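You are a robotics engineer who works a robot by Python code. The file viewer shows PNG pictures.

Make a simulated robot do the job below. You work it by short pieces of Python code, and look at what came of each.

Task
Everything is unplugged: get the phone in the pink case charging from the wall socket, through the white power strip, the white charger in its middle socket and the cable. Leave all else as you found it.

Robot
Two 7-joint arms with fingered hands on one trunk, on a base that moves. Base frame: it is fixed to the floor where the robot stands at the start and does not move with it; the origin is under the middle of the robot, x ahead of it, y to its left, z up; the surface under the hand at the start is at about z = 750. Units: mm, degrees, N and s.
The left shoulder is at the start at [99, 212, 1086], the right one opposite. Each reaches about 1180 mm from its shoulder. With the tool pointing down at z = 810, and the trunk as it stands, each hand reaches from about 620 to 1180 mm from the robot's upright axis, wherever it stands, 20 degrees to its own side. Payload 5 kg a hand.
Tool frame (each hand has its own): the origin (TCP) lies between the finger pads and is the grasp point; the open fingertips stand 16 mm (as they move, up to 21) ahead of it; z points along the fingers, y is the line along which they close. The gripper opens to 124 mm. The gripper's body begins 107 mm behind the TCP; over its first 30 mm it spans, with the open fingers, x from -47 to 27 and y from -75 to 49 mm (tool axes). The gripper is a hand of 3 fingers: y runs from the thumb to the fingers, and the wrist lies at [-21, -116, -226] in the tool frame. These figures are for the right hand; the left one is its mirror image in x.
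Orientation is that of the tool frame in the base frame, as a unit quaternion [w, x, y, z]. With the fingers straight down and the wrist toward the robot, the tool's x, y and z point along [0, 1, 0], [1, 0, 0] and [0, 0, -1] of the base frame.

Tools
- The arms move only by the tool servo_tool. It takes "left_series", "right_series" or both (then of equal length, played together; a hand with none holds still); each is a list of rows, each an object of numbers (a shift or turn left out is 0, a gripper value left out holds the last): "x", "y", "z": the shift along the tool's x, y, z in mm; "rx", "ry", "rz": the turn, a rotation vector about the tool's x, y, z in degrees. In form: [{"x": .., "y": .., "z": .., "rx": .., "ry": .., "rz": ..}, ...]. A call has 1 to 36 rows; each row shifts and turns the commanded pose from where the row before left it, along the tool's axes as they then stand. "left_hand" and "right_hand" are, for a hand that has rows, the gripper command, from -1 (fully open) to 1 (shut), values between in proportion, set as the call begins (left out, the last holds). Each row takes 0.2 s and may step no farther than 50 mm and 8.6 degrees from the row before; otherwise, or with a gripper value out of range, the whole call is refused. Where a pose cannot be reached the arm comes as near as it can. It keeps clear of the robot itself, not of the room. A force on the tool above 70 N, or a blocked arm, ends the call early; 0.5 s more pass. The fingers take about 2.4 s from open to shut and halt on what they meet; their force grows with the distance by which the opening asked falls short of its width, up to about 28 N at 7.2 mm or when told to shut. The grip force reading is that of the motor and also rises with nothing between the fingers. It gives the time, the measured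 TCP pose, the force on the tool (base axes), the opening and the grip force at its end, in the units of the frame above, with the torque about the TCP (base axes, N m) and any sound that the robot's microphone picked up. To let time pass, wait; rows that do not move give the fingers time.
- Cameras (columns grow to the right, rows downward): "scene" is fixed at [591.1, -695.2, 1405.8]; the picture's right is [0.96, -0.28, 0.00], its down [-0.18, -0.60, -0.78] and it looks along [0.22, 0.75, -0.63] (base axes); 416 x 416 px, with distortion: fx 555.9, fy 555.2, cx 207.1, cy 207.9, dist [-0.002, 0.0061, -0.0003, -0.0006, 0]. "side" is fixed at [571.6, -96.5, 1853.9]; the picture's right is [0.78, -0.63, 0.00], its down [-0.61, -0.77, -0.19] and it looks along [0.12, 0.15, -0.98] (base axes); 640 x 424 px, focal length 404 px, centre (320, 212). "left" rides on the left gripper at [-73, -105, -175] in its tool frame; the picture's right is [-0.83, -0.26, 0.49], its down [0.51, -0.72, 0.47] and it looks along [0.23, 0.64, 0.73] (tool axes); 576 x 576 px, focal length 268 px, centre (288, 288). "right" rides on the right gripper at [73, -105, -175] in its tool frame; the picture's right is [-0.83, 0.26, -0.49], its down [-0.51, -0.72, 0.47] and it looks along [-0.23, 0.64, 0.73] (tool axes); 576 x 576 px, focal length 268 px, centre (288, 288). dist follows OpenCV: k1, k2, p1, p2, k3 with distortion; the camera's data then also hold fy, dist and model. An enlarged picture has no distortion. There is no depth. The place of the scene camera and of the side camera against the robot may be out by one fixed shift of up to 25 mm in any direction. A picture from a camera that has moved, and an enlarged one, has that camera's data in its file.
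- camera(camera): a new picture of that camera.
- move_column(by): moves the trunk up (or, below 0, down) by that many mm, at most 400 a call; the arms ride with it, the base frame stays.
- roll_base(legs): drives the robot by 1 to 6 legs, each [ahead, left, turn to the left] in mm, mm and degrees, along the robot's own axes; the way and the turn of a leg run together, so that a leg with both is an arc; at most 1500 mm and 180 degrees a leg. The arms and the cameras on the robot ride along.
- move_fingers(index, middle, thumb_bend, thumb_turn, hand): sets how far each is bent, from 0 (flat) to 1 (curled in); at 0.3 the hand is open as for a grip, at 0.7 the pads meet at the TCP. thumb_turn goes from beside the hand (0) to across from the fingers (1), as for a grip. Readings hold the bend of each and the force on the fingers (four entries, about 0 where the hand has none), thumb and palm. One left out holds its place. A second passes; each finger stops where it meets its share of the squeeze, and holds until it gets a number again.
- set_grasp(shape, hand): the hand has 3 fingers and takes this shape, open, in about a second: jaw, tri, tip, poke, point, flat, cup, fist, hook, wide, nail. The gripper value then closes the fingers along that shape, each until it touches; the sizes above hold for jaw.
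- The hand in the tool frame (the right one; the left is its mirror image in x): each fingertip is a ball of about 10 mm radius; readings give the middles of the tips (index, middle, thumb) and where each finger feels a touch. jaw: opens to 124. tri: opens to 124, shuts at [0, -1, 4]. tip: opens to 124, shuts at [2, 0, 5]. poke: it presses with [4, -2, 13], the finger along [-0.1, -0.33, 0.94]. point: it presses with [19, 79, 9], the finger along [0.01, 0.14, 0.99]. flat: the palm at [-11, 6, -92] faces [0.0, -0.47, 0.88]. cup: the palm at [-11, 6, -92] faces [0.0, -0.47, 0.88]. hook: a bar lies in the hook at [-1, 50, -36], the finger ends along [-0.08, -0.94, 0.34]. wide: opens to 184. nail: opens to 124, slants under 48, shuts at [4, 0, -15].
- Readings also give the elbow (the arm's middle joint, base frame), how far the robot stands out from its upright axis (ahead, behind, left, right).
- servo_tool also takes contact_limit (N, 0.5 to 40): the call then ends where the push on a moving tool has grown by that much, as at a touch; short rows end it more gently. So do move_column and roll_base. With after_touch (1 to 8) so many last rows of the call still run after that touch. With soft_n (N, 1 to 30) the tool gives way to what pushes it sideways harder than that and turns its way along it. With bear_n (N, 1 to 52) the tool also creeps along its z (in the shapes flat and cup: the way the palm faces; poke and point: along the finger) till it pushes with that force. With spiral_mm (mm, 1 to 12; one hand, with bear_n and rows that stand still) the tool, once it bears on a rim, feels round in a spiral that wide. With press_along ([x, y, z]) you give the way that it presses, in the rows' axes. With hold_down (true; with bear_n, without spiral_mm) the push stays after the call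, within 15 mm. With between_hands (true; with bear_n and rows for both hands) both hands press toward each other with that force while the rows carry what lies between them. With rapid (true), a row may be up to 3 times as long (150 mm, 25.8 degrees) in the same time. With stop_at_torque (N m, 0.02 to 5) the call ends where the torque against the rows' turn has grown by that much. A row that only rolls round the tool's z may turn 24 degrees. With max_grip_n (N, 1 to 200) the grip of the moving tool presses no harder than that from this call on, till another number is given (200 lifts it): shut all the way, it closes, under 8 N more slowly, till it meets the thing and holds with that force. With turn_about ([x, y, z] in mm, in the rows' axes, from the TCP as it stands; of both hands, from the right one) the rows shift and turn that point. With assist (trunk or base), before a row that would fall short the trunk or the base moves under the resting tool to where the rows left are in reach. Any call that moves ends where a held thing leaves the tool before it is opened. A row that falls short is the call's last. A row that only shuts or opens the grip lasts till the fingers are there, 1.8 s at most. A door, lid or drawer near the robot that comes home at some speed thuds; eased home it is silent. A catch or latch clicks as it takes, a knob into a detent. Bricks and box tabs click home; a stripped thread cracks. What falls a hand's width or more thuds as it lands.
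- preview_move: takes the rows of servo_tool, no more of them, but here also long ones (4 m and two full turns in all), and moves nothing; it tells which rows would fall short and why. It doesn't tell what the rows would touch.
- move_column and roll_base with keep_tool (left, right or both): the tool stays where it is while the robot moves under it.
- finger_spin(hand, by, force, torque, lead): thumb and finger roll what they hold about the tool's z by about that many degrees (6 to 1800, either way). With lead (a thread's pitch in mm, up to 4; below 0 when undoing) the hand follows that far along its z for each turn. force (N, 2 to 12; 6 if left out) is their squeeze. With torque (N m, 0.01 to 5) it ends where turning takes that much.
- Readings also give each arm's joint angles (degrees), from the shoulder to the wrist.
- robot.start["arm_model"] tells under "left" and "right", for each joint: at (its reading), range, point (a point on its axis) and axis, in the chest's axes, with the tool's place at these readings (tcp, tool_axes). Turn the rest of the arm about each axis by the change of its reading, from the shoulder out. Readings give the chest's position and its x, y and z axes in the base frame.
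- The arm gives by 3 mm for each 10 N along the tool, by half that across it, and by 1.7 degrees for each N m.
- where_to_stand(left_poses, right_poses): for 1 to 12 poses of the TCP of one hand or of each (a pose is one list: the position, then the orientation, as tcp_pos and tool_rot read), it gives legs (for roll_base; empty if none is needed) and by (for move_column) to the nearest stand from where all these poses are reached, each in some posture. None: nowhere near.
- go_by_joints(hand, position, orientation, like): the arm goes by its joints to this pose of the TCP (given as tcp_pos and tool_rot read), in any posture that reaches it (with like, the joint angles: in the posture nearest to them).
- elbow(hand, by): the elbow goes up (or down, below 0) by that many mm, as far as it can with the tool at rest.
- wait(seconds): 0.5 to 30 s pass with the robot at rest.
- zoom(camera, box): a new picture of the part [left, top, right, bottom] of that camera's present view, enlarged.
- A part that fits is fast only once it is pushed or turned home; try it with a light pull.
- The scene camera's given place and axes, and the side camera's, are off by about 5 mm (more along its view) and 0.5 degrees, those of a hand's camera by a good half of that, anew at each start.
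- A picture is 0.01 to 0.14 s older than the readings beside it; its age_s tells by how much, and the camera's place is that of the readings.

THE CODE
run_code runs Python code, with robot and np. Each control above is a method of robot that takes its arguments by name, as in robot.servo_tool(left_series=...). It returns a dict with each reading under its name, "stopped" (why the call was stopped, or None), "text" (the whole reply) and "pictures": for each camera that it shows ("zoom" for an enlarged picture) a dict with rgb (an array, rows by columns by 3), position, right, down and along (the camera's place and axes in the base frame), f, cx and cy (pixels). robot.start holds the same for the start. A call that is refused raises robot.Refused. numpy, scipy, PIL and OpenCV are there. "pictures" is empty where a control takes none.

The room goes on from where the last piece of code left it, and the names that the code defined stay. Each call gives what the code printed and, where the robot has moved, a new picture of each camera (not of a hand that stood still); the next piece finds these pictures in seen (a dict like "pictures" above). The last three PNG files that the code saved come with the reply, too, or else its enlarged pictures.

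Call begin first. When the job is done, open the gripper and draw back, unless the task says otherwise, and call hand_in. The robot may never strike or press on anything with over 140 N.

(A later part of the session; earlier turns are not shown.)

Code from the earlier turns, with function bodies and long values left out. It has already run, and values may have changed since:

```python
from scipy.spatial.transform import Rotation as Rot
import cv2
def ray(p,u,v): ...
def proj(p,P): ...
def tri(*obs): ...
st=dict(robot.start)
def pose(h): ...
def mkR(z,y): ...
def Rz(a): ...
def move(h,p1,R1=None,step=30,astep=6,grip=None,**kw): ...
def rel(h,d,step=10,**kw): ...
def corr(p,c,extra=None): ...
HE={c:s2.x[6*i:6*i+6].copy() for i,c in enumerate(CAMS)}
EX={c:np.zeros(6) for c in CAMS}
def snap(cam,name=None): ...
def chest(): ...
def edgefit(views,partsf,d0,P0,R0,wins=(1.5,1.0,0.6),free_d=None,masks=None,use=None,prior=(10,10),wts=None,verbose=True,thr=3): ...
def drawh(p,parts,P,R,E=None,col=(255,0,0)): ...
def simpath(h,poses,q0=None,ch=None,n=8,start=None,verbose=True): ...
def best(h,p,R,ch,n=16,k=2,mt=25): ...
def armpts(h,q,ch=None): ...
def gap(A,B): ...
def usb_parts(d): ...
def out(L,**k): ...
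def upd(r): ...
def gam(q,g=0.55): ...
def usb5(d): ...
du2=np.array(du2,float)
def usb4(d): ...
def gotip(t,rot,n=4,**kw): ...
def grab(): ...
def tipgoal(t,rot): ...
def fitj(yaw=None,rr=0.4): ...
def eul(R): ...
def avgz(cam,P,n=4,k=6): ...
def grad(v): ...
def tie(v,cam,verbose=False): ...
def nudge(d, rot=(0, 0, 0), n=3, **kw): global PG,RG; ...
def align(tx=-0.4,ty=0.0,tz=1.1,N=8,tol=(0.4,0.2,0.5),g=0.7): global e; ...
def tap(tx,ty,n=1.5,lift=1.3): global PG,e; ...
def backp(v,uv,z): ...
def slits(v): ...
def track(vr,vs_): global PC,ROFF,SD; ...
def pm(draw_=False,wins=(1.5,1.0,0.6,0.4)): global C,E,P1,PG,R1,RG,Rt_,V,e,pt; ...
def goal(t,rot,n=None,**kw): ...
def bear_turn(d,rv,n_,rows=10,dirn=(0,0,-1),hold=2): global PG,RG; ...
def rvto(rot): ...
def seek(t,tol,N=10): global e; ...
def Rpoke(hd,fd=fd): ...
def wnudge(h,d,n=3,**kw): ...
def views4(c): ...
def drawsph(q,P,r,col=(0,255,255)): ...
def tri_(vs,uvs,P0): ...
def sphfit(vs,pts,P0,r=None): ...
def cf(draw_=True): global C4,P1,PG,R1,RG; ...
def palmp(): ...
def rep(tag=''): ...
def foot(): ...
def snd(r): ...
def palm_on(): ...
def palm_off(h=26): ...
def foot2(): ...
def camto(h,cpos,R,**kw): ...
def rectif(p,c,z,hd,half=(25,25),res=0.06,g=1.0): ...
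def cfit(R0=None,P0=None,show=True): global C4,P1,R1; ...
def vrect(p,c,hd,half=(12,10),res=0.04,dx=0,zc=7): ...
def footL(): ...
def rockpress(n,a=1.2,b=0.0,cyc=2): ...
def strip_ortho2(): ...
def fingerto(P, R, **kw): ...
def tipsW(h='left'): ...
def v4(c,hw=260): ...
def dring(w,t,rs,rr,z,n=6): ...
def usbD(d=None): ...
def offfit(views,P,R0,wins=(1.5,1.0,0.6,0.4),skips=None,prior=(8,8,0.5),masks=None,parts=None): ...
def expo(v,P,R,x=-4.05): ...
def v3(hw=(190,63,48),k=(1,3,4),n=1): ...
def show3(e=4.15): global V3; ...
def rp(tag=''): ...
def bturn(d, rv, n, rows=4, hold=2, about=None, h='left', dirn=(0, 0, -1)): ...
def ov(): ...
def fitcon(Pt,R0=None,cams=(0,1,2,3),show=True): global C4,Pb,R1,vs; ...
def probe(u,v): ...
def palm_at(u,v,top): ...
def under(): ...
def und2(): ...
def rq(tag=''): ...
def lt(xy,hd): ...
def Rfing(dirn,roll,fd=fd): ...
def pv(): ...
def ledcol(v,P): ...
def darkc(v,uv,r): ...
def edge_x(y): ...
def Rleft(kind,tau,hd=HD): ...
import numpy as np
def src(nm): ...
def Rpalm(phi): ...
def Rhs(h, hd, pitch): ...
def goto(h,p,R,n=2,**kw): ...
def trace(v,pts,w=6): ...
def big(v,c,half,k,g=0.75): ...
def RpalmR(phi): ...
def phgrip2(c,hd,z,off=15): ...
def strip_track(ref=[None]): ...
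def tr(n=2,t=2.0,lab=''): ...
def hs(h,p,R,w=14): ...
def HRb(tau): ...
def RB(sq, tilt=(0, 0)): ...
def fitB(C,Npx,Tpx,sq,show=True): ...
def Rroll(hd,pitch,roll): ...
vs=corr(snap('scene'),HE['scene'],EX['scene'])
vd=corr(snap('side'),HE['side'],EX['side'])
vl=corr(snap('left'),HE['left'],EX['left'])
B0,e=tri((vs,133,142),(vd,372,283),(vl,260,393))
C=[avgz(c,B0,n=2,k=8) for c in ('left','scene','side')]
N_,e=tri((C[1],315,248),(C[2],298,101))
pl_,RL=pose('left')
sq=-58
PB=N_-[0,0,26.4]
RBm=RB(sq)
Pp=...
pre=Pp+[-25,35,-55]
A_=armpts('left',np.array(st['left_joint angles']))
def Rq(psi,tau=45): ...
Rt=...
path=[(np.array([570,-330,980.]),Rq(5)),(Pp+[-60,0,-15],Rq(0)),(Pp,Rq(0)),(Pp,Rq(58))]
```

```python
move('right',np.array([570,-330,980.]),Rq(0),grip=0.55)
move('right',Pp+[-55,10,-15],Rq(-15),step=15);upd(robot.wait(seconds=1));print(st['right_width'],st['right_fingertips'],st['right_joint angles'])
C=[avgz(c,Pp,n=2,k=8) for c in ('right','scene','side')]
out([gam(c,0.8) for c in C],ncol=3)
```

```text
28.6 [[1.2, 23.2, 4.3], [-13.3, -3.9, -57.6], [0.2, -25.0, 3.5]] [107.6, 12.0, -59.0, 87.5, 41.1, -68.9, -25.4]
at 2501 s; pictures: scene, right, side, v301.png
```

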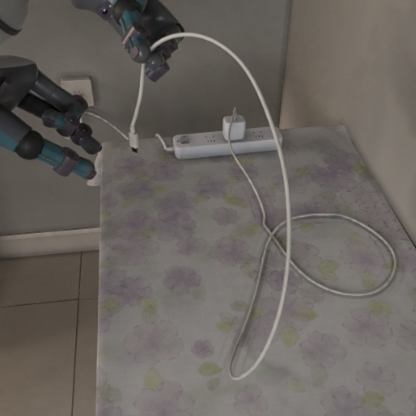

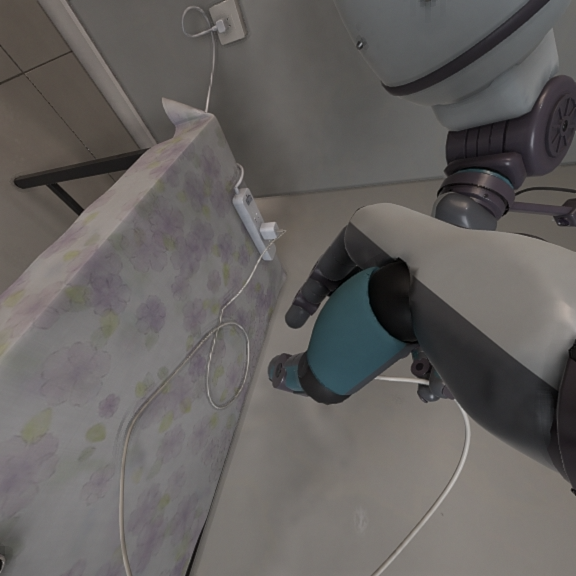

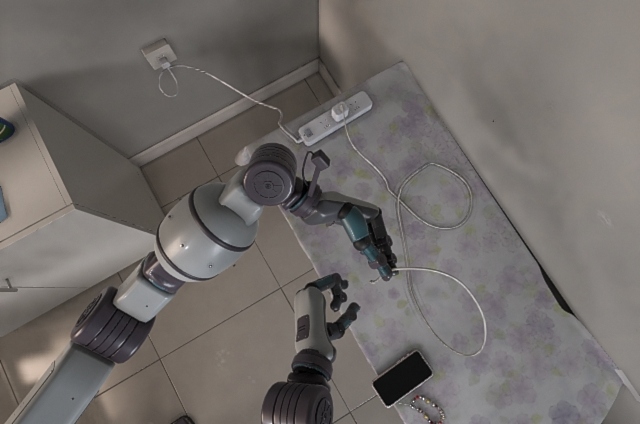

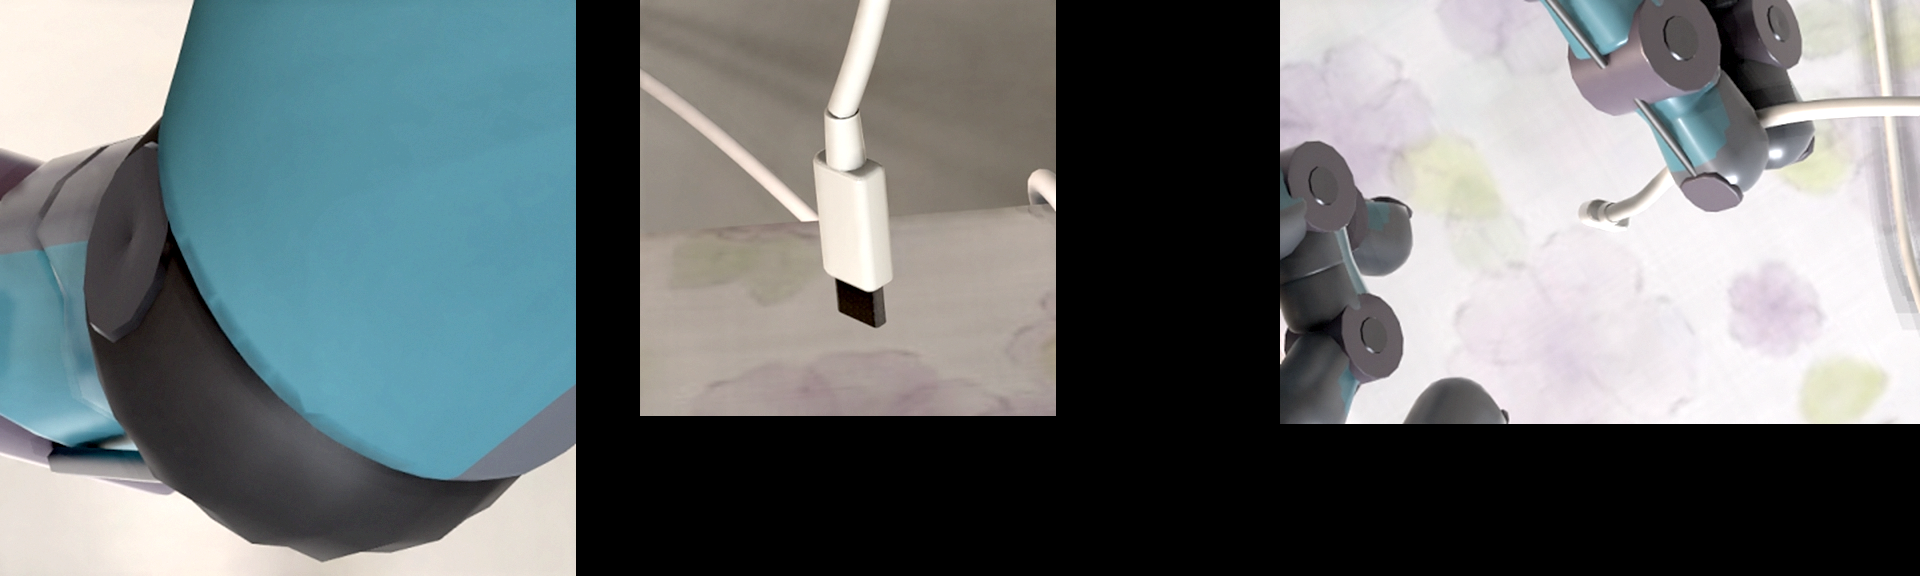

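```python
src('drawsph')
PB,RBm=fitB(C[1:],[(0,(204,113)),(1,(327,211))],[(0,(220,319)),(1,(311,213))],-58,show=False)
PINR=np.array([2,-1,4.3])
Pp=PB-10.5*RBm[:,2]
Rt=Rq(-15);goto('right',Pp-Rt@PINR+[-20,5,0],Rt,step=8)
T=tipsW('right');print(T)
C=[avgz(c,Pp+[-10,0,0],n=2,k=k) for c,k in (('right',6),('scene',5),('side',8))]
L=[]
for c in C:
    q=drawh(gam(c,0.8) if isinstance(gam(c,0.8),dict) else c,usbD(du2),PB,RBm);im=np.ascontiguousarray(q['rgb'])
    for t,rr in zip(T[[0,2]],(9.5,11.5)):
        u,v=proj(c,t);cv2.circle(im,(int(u*16),int(v*16)),int(16*rr*c['f']/((t-c['position'])@c['along'])),(0,255,0),1,cv2.LINE_AA,4)
    L.append(im)
out(L,ncol=3)
```

```text
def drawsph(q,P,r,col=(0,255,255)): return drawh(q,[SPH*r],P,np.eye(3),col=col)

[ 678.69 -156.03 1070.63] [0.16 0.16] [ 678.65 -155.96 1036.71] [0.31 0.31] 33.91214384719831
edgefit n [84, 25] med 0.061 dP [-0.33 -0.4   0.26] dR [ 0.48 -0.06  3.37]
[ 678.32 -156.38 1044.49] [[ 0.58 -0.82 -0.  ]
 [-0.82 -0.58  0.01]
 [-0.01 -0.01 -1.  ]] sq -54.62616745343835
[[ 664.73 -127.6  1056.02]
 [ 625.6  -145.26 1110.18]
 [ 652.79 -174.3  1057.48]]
at 2503 s; pictures: scene, right, side, v302.png
```

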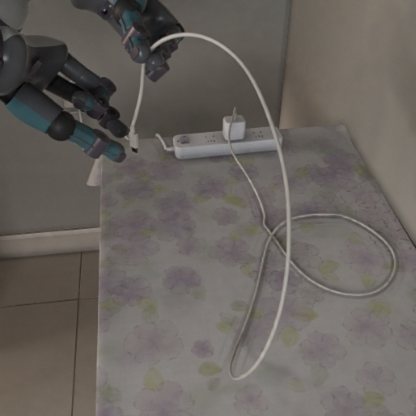

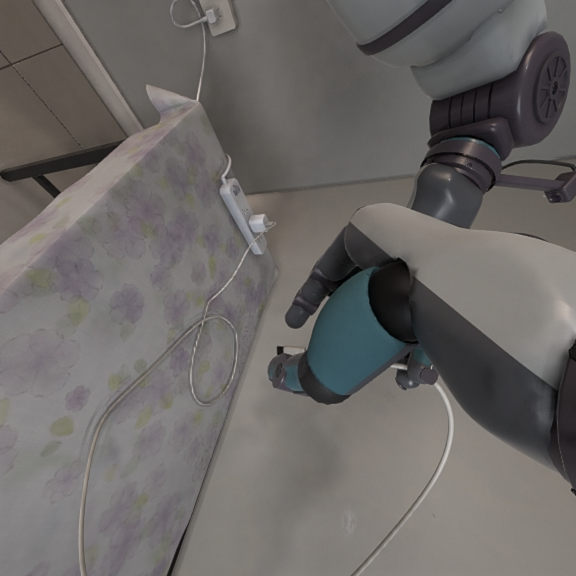

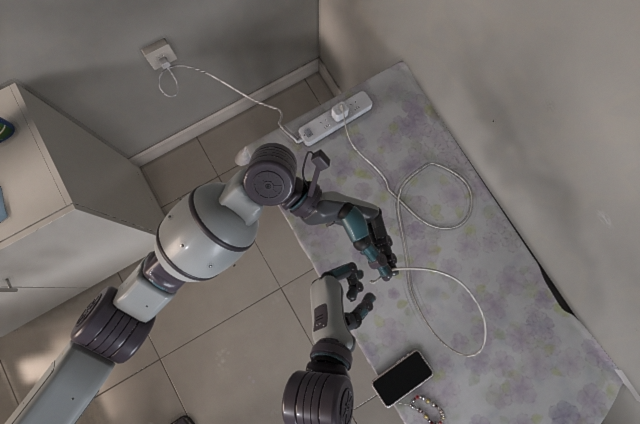

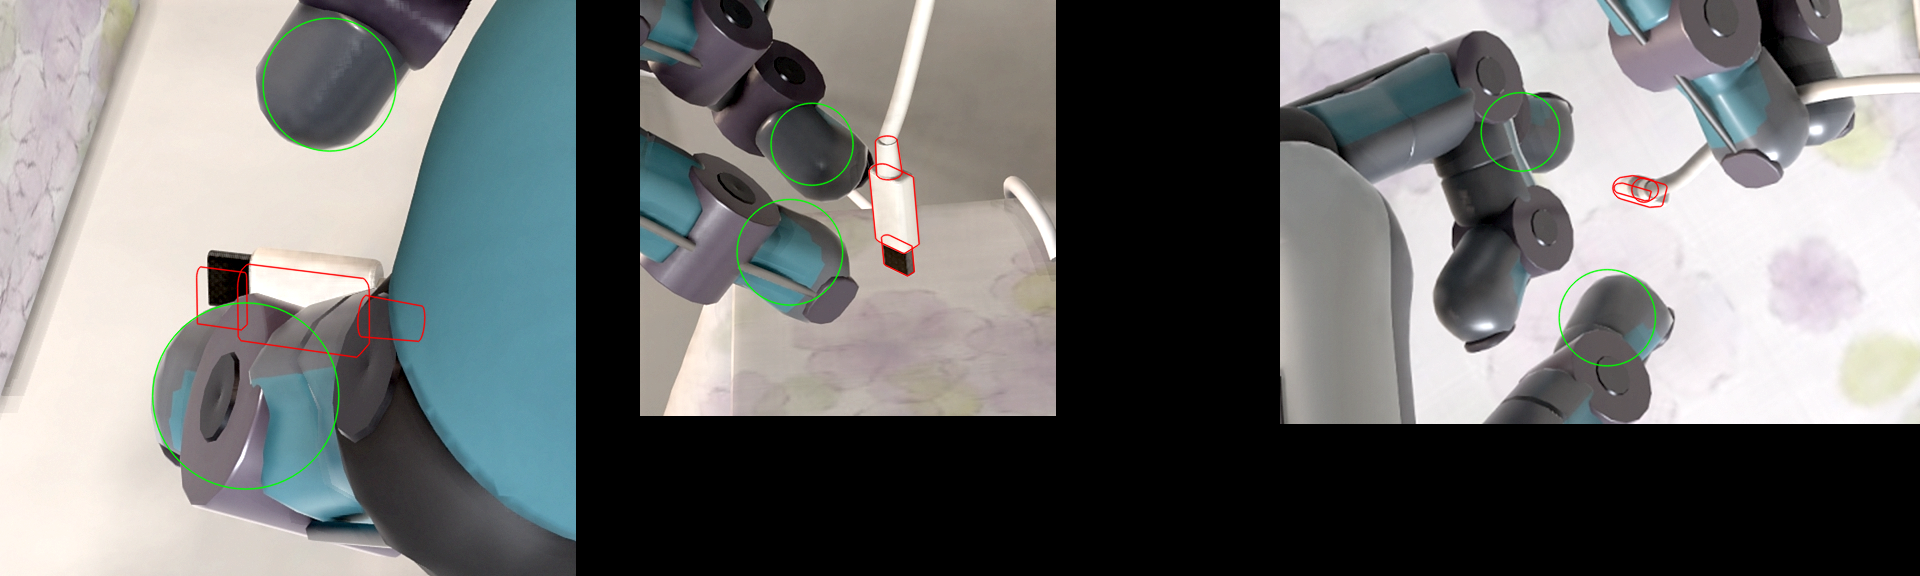

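```python
c=C[0];Pc=PB+RBm@[4.07,0,6.9];u,v=proj(c,Pc);print(u,v)
# square-side tip corner seen at (208,252); body rear corner at (380,262)
o,d=ray(c,208.5,252);s=(o+d*((Pc-o)@d))-Pc;print('shift in view plane',s,'view dir',d)
lam=((np.array([-2.6,0,0.5])-s)@d);s2=s+lam*d;print(s2)
SH=s2
PBr=PB+SH;Pp=PBr-10.5*RBm[:,2]
goto('right',Pp-Rt@PINR,Rt,step=5)
r=upd(robot.servo_tool(right_series=[{}]*3,right_hand=0.72,max_grip_n=3));print(st['right_width'])
def viewB(P,cams=(('right',6),('scene',6),('side',8)),n=2): return [avgz(c,P if c=='right' else P-SH,n=n,k=k) for c,k in cams]
C=viewB(Pp);out([gam(c,0.8) for c in C],ncol=3)
```

```text
200.63741990469728 321.23479797418094
shift in view plane [-2.64  9.6  -0.01] view dir [ 0.89  0.24 -0.39]
[-4.87  8.99  0.96]
20.0
at 2507 s; pictures: scene, right, side, v303.png
```

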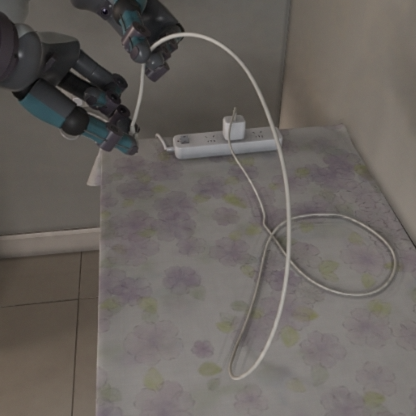

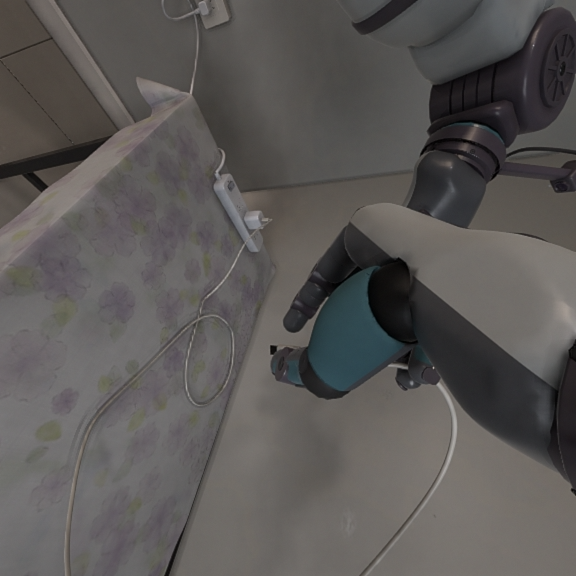

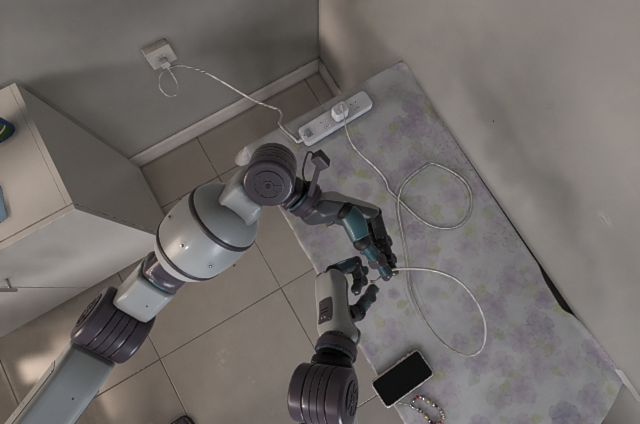

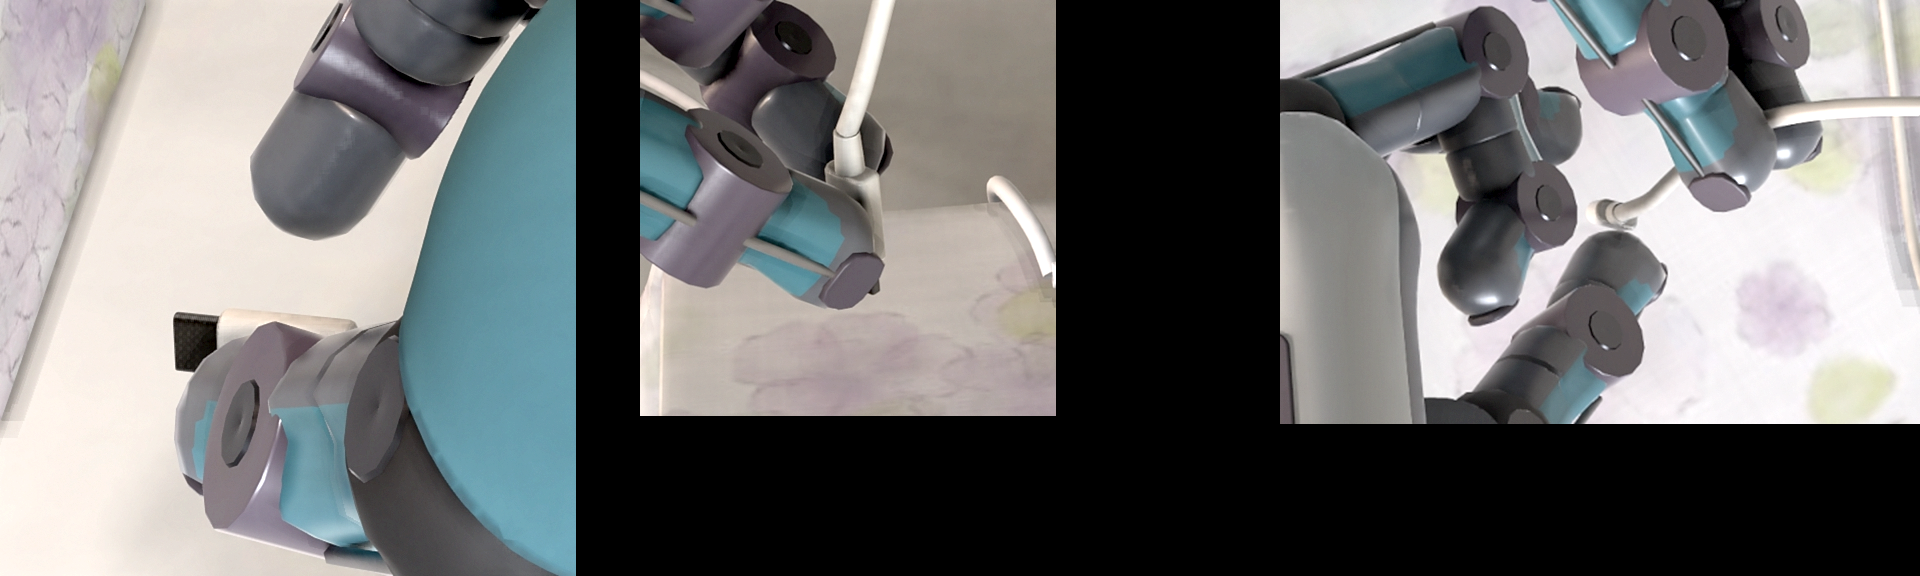

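```python
c=C[0];ss=[]
for loc,uv in (([-4.07,0,6.9],(174,313)),([4.07,0,6.9],(175,370))):
    Pc=PB+RBm@loc;o,d=ray(c,*uv);ss.append((o+d*((Pc-o)@d))-Pc)
print(ss);s=np.mean(ss,0);lam=((np.array([-2.6,0,0.5])-s)@d);SH=s+lam*d;print(SH)
PBr=PB+SH;Pp=PBr-10.5*RBm[:,2]
goto('right',Pp-Rt@PINR,Rt,step=4)
C=viewB(Pp);out([gam(c,0.8) for c in C],ncol=3)
```

```text
[array([0.05, 1.6 , 1.06]), array([0.09, 1.54, 0.99])]
[-2.16  1.06  2.03]
at 2508 s; pictures: scene, right, side, v304.png
```

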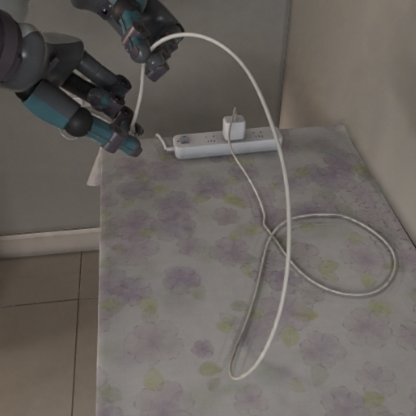

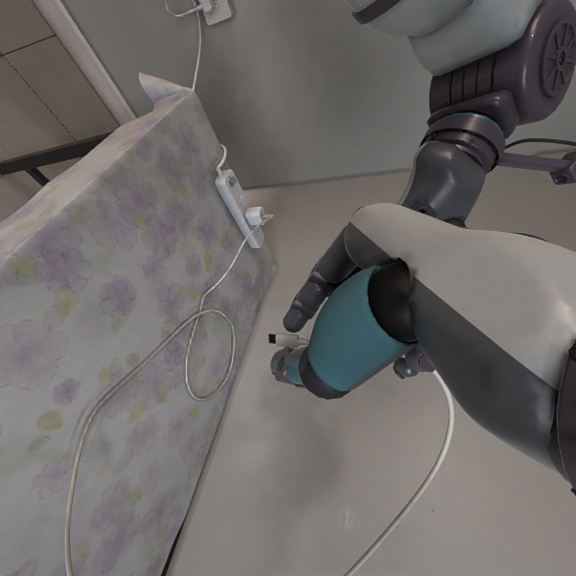

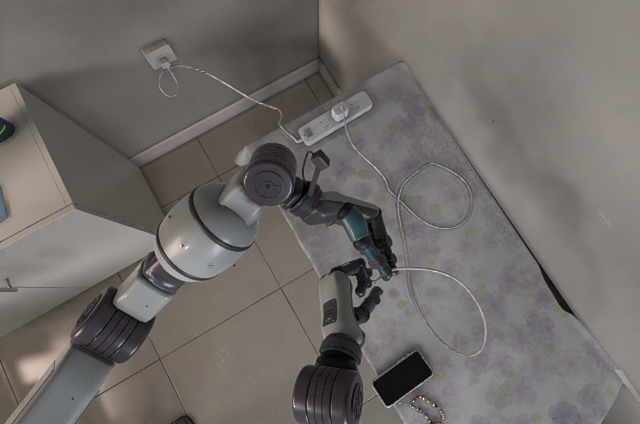

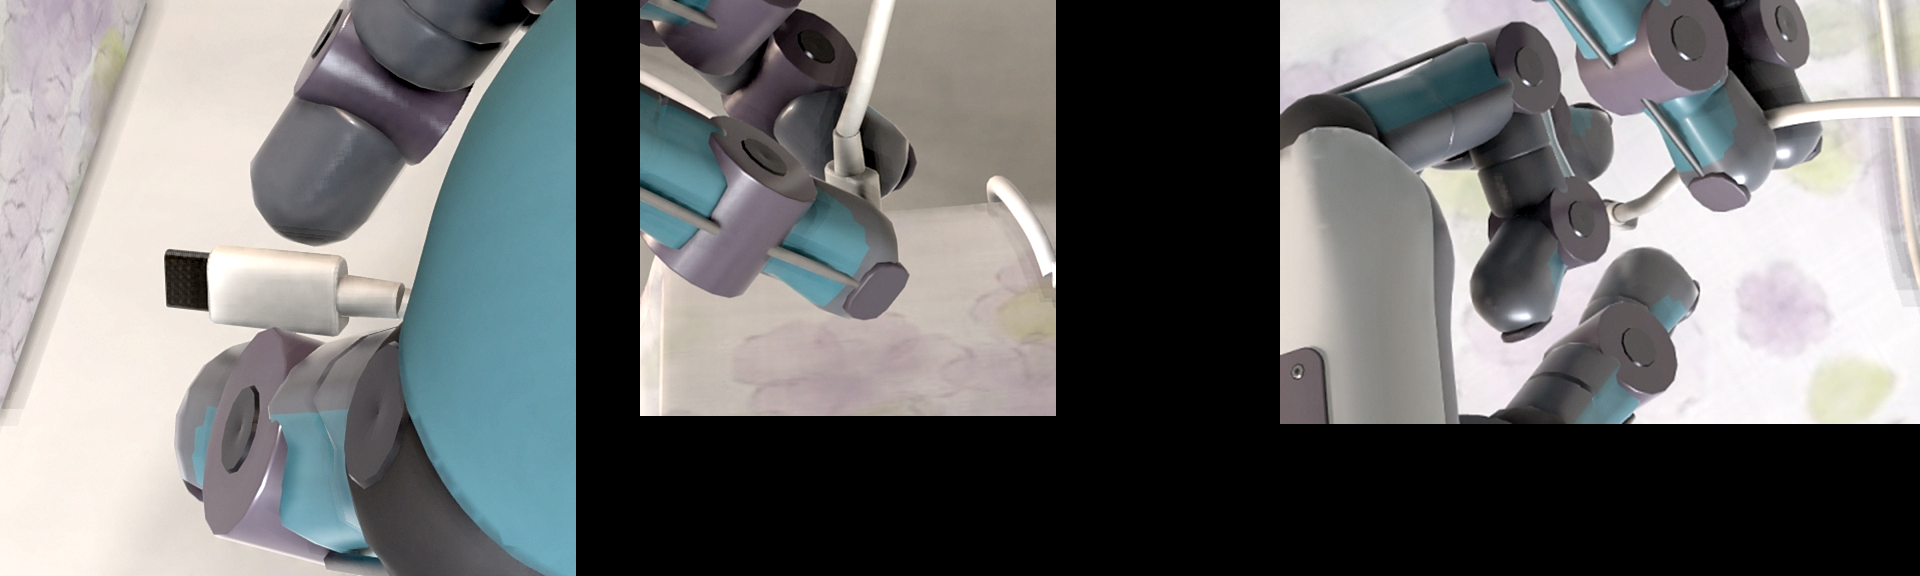

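```python
r=upd(robot.servo_tool(right_series=[{}]*8,right_hand=0.95,max_grip_n=3));print(st['right_width'],st['right_gripper_force'],st['right_fingertips'],r.get('right_touch'),st['right_finger forces'])
C=viewB(Pp);out([gam(c,0.8) for c in C],ncol=3)
```

```text
5.9 3.4 [[2.8, 9.9, 5.0], [-12.6, -3.6, -63.0], [-0.8, -13.2, 2.7]] [[2.2, 2.0, 3.3], None, [0.7, -3.9, 3.9]] [1.5, 0.0, 0.0, 0.0, 1.5, 0.0]
at 2510 s; pictures: scene, right, side, v305.png
```

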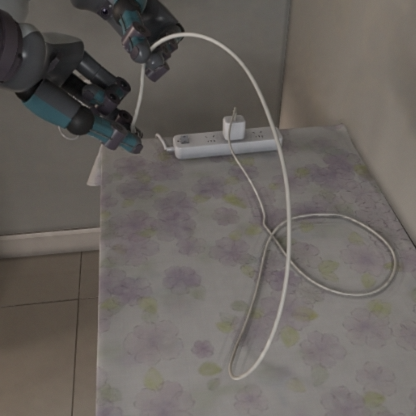

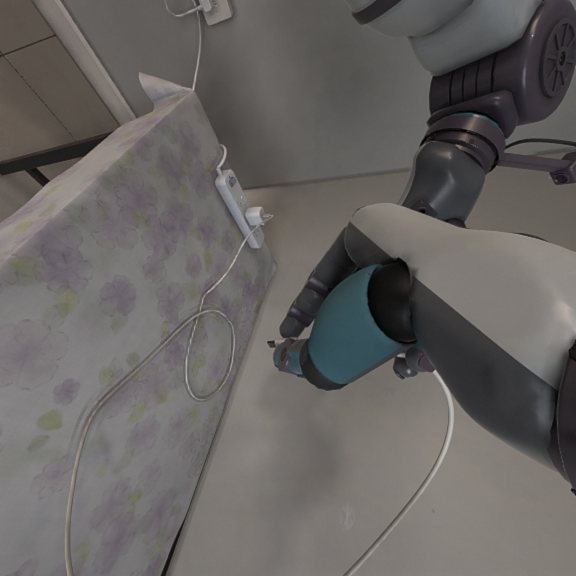

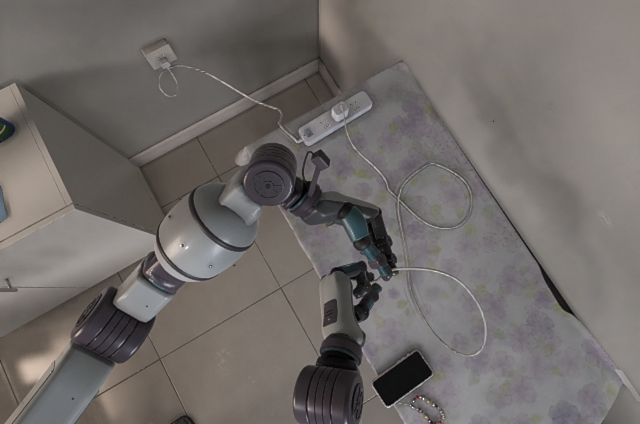

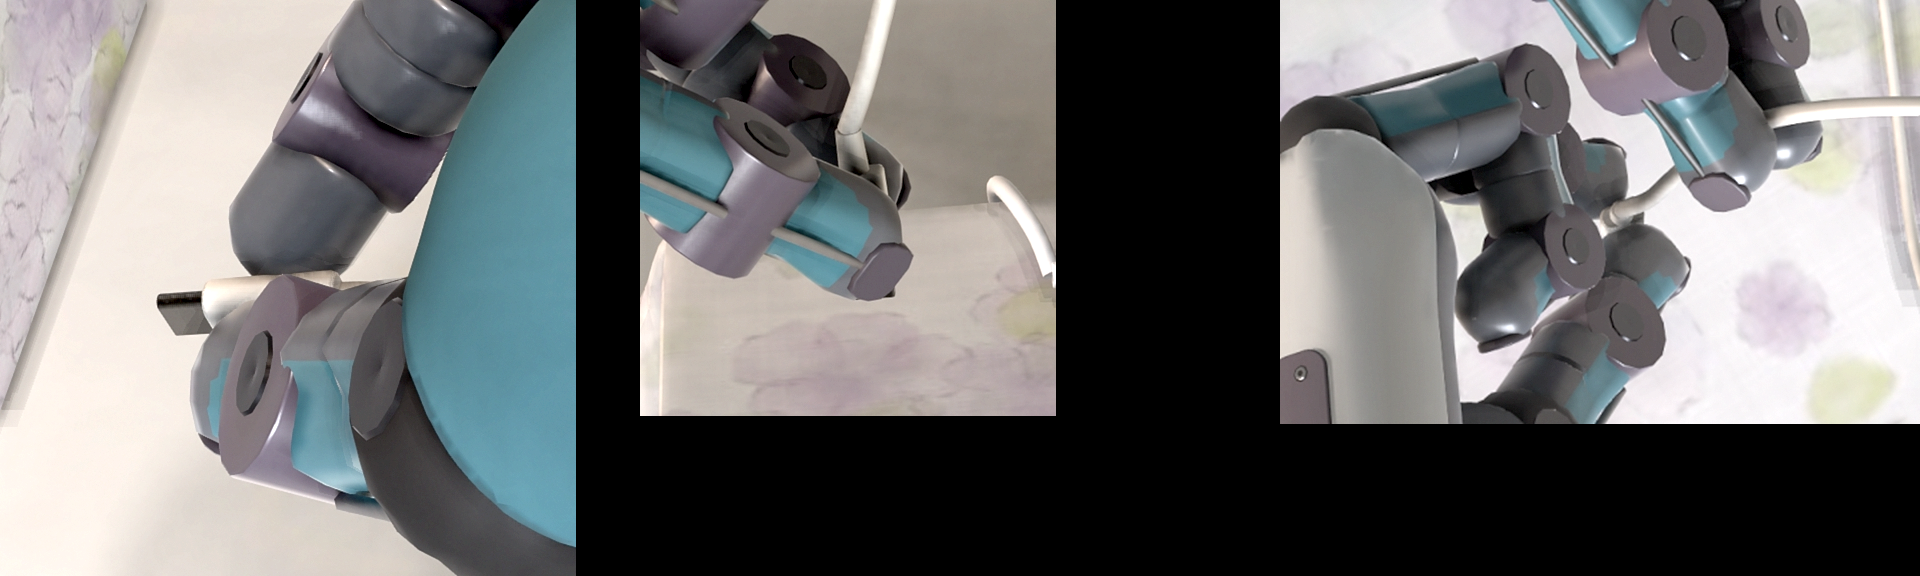

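```python
r=upd(robot.servo_tool(right_series=[{}]*5,right_hand=0.66));upd(robot.wait(seconds=2))
C=viewB(Pp);out([gam(c,0.8) for c in C],ncol=3);print(st['right_width'],pose('right')[0])
```

```text
22.2 [ 674.3 -154.  1062. ]
at 2514 s; pictures: scene, right, side, v306.png
```

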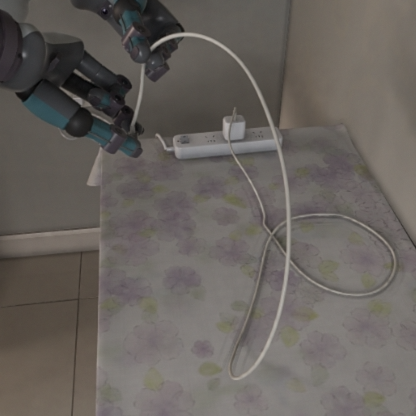

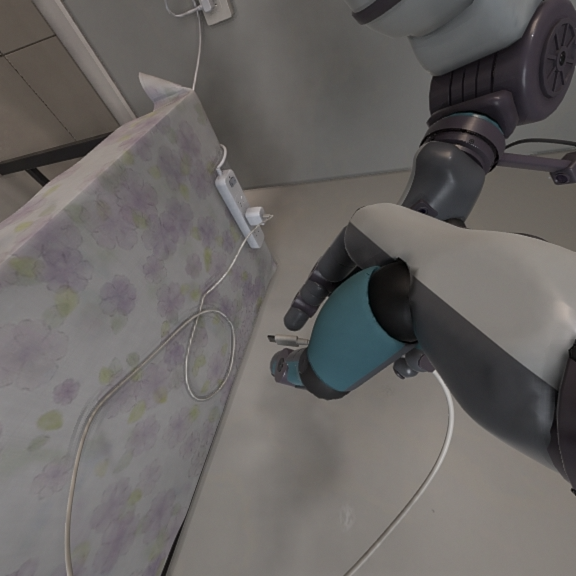

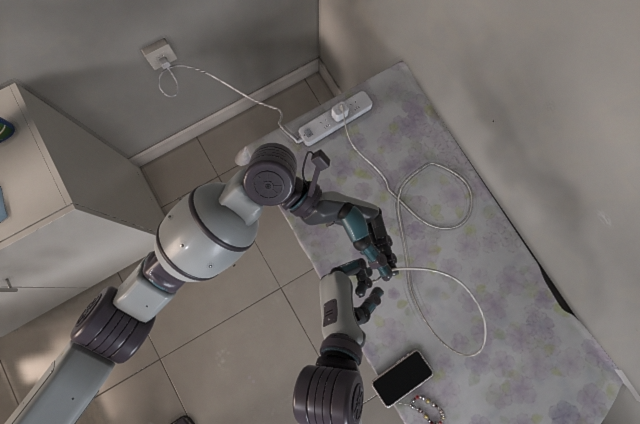

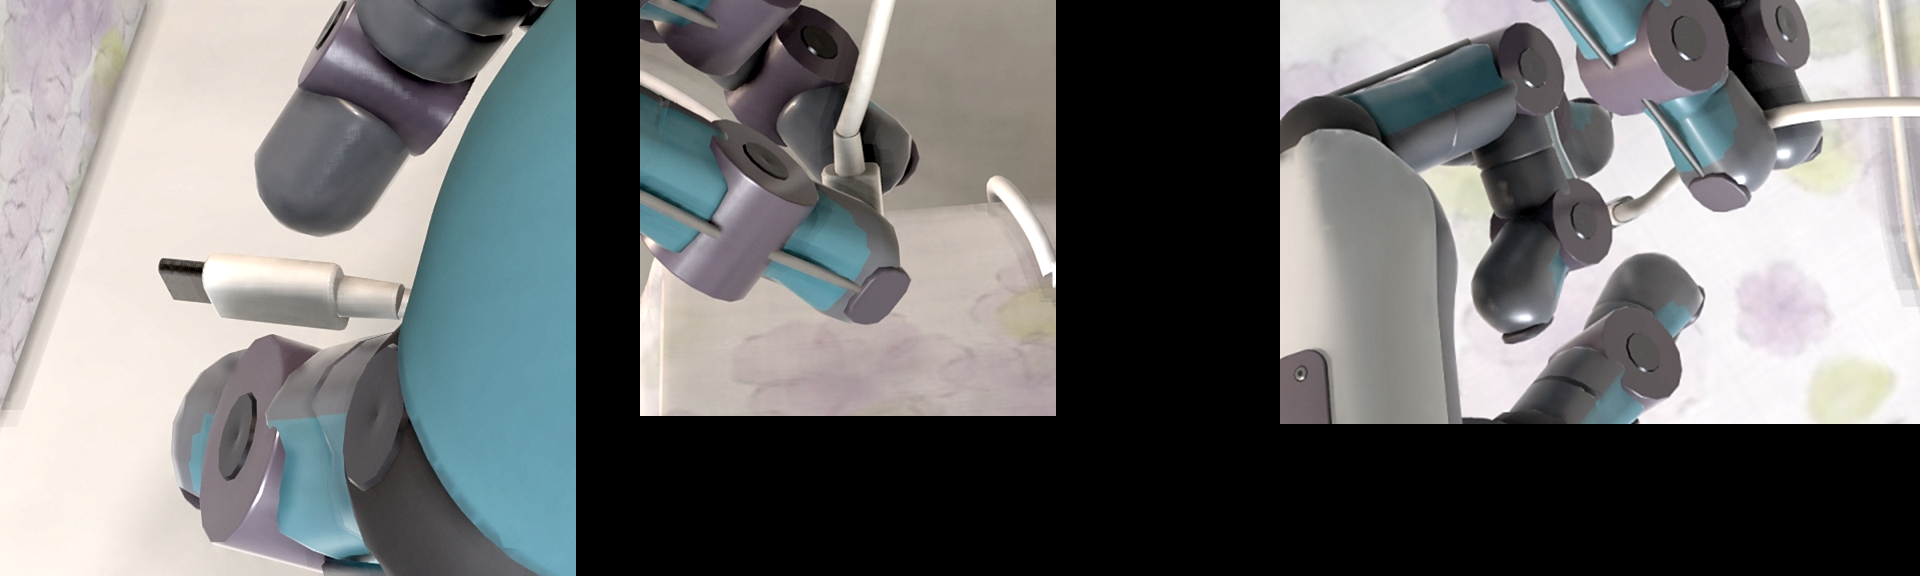

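```python
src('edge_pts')
def usbB(d):
    W,Tn,L,r,mw,mt,ml,rl,r0,r1=d;bv=0.45
    body=np.vstack([dring(W-2*e,Tn-2*e,0.8-e,Tn/2-e,z) for z,e in((-L,bv),(-L+bv,0),(-bv,0),(0,bv))])
    met=np.vstack([dring(mw,mt,0.1,mt/2,z) for z in(0,ml)])
    return [body,met,usb_parts(d)[2]]
dB=np.array(du2,float);dB[5]=2.3
c=C[0];P_=PBr.copy();R_=RB(-15)
P_,R_,d_,E=edgefit([c],usbB,dB,P_,R_,wins=(1.5,1.0,0.6,0.4,0.3),prior=(0.3,30),free_d=[6])
print(P_,R_,d_,np.degrees(np.arctan2(R_[1,0],R_[0,0])))
p,R=pose('right');print('in tool',R.T@(P_-10.5*R_[:,2]-p))
out([big(drawh(c,usbB(d_),P_,R_,E[0]),(288,288),150,4)])
```

```text
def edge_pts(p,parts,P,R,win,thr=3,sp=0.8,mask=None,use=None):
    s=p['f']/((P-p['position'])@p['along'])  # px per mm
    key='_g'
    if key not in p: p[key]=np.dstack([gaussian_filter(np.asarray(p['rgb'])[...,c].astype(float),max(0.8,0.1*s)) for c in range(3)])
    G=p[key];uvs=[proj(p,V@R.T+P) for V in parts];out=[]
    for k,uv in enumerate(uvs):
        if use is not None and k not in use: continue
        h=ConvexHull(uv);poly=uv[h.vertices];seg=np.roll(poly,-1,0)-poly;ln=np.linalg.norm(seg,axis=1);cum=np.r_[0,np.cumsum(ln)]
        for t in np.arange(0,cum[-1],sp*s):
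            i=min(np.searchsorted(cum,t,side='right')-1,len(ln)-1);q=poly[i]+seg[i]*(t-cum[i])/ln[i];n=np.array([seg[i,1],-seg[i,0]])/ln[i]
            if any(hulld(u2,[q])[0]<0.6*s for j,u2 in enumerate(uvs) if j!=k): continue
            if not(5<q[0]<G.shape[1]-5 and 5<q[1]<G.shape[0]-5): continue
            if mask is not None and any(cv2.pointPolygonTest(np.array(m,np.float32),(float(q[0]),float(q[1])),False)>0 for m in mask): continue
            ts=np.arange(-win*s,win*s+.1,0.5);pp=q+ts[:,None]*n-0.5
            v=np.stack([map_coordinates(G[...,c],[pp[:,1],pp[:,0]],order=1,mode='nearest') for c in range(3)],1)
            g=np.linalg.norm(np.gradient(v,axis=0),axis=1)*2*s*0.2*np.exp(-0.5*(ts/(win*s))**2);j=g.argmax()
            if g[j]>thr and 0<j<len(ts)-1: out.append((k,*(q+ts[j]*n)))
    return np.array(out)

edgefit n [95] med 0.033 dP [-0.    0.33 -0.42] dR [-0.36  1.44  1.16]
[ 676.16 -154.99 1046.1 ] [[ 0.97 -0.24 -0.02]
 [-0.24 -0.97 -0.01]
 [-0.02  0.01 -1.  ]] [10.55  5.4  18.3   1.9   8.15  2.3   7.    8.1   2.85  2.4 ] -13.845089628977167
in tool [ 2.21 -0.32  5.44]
at 2514 s; pictures: v307.png
```

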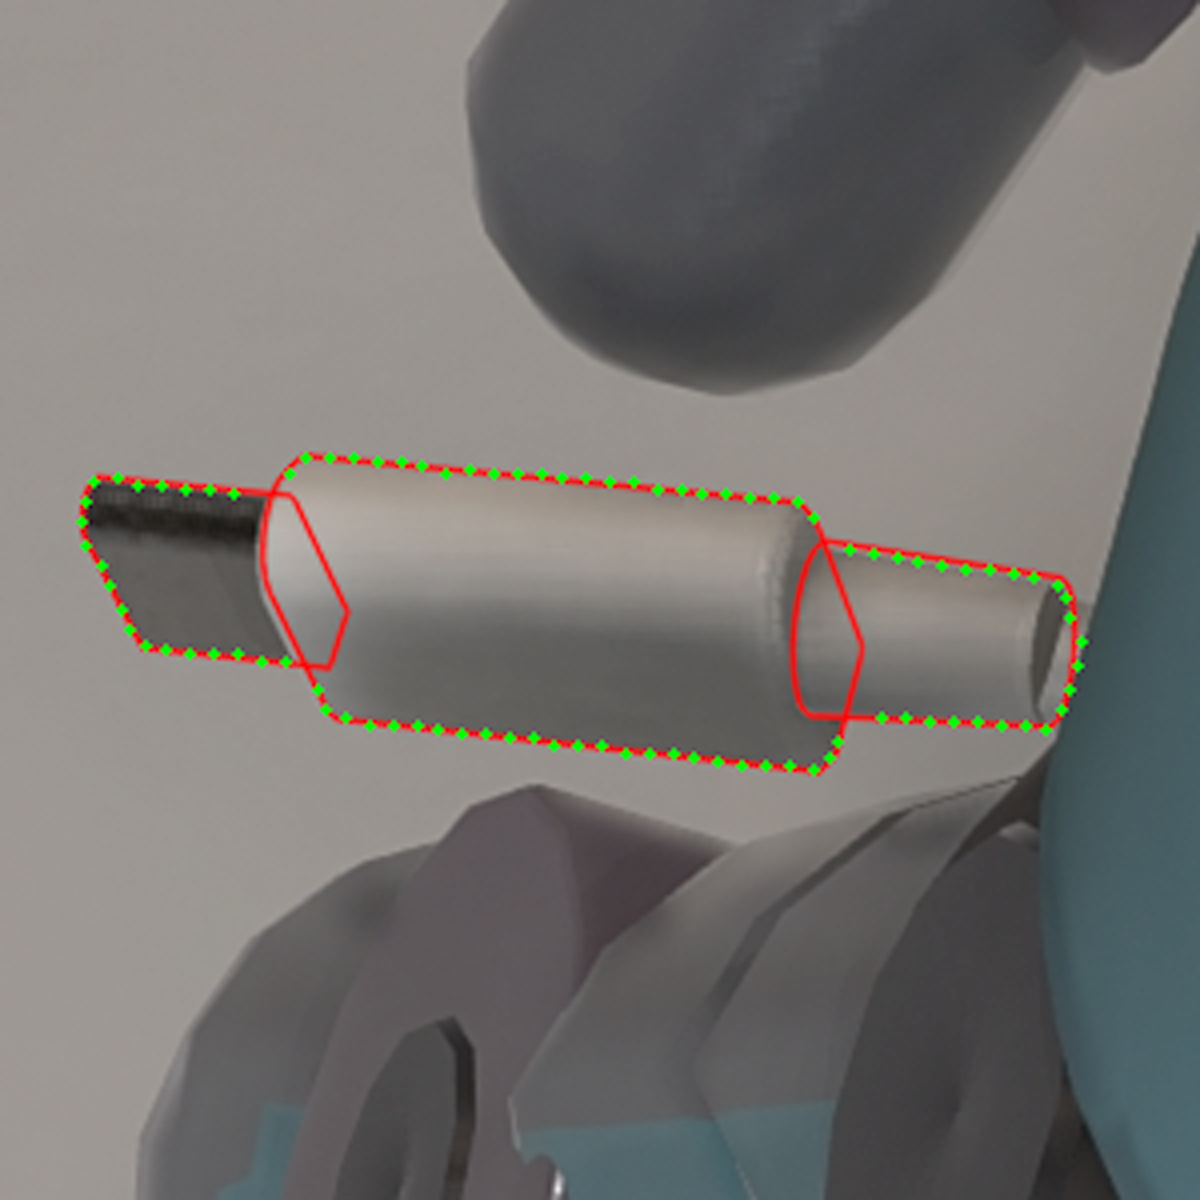

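```python
ln=np.array([0.13,0.99,0.07]);ln/=np.linalg.norm(ln)
zc=np.array([0.707,0,0.707]);zc-=ln*(zc@ln);HB=mkR(zc,-ln)
Rt=R_@HB.T;pt=P_+R_@[0.8,0,-11.3]-Rt@np.array([1.7,-1,4.0])
print(pt-pose('right')[0],np.degrees(Rot.from_matrix(pose('right')[1].T@Rt).as_rotvec()))
goto('right',pt,Rt,step=2,astep=1.5)
c=avgz('right',Pp,n=2,k=6)
P2,R2,_,E=edgefit([c],usbB,d_,P_,R_,wins=(1.5,1.0,0.6,0.4,0.3),prior=(0.3,30))
p,R=pose('right');print('pinch in B',R2.T@(p+R@[1.7,-1,4.0]-P2),'line in B',R2.T@R@ln)
out([drawh(c,usbB(d_),P2,R2,E[0])])
```

```text
[ 1.6  -0.23 -0.46] [-4.45  1.63  6.23]
edgefit n [86] med 0.045 dP [0.  0.5 1.5] dR [ 0.24 -1.5   0.52]
pinch in B [-1.21  0.21 -9.04] line in B [ 0.01 -1.    0.01]
at 2517 s; pictures: scene, right, side, v308.png
```

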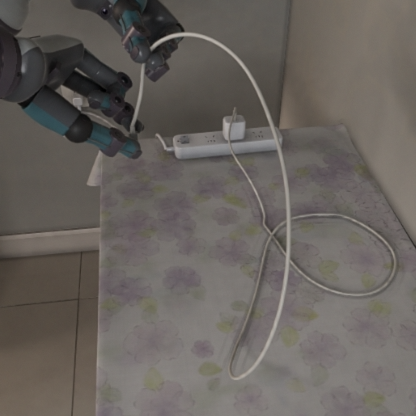

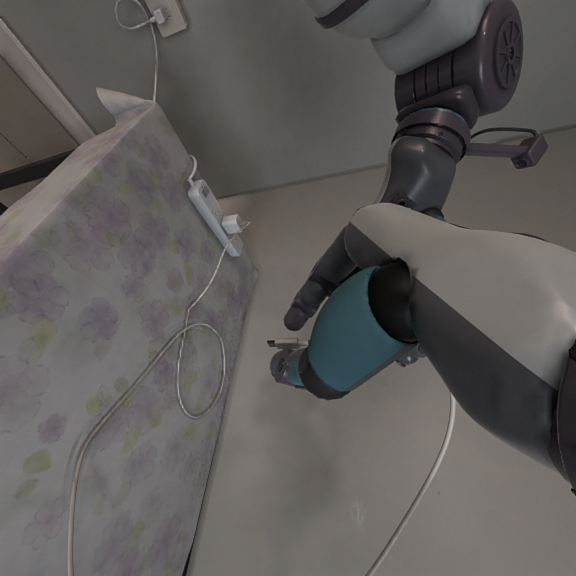

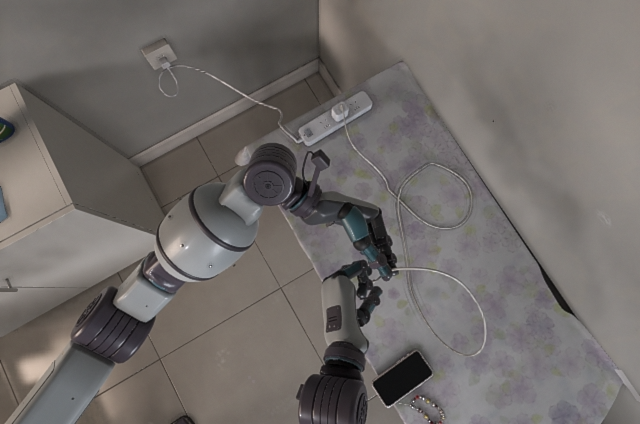

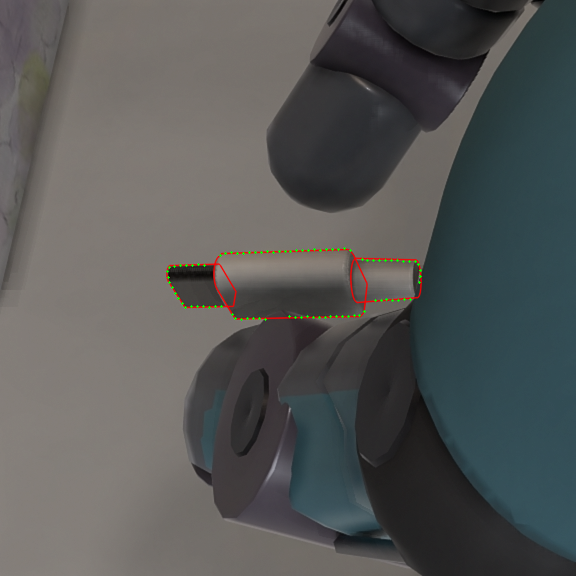

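```python
rel('right',R2@np.array([1.3,-0.2,-2.0]))
Ca=viewB(Pp)
c=Ca[0];P2,R2,_,E=edgefit([c],usbB,d_,P_,R2,wins=(1.5,1.0,0.6,0.4,0.3),prior=(0.3,30))
p,R=pose('right');print('pinch in B',R2.T@(p+R@[1.7,-1,4.0]-P2))
r=upd(robot.servo_tool(right_series=[{}]*3,right_hand=0.8,max_grip_n=3))
r=upd(robot.servo_tool(right_series=[{}]*7,right_hand=0.95,max_grip_n=4));print(st['right_width'],st['right_gripper_force'],st['right_fingertips'],r.get('right_touch'),st['right_finger forces'])
Cb=viewB(Pp);out([gam(c,0.8) for c in Ca+Cb],ncol=3)
```

```text
edgefit n [93] med 0.048 dP [-0.   -0.24 -0.06] dR [-0.33  1.4  -0.57]
pinch in B [  1.69  -0.97 -12.65]
5.4 3.7 [[4.3, 10.7, 4.7], [-13.4, -3.8, -65.9], [0.6, -11.9, 3.0]] [[1.2, 2.9, 4.3], None, [2.5, -3.5, 3.5]] [2.6, 0.0, 0.0, 0.0, 2.6, 0.0]
at 2521 s; pictures: scene, right, side, v309.png
```

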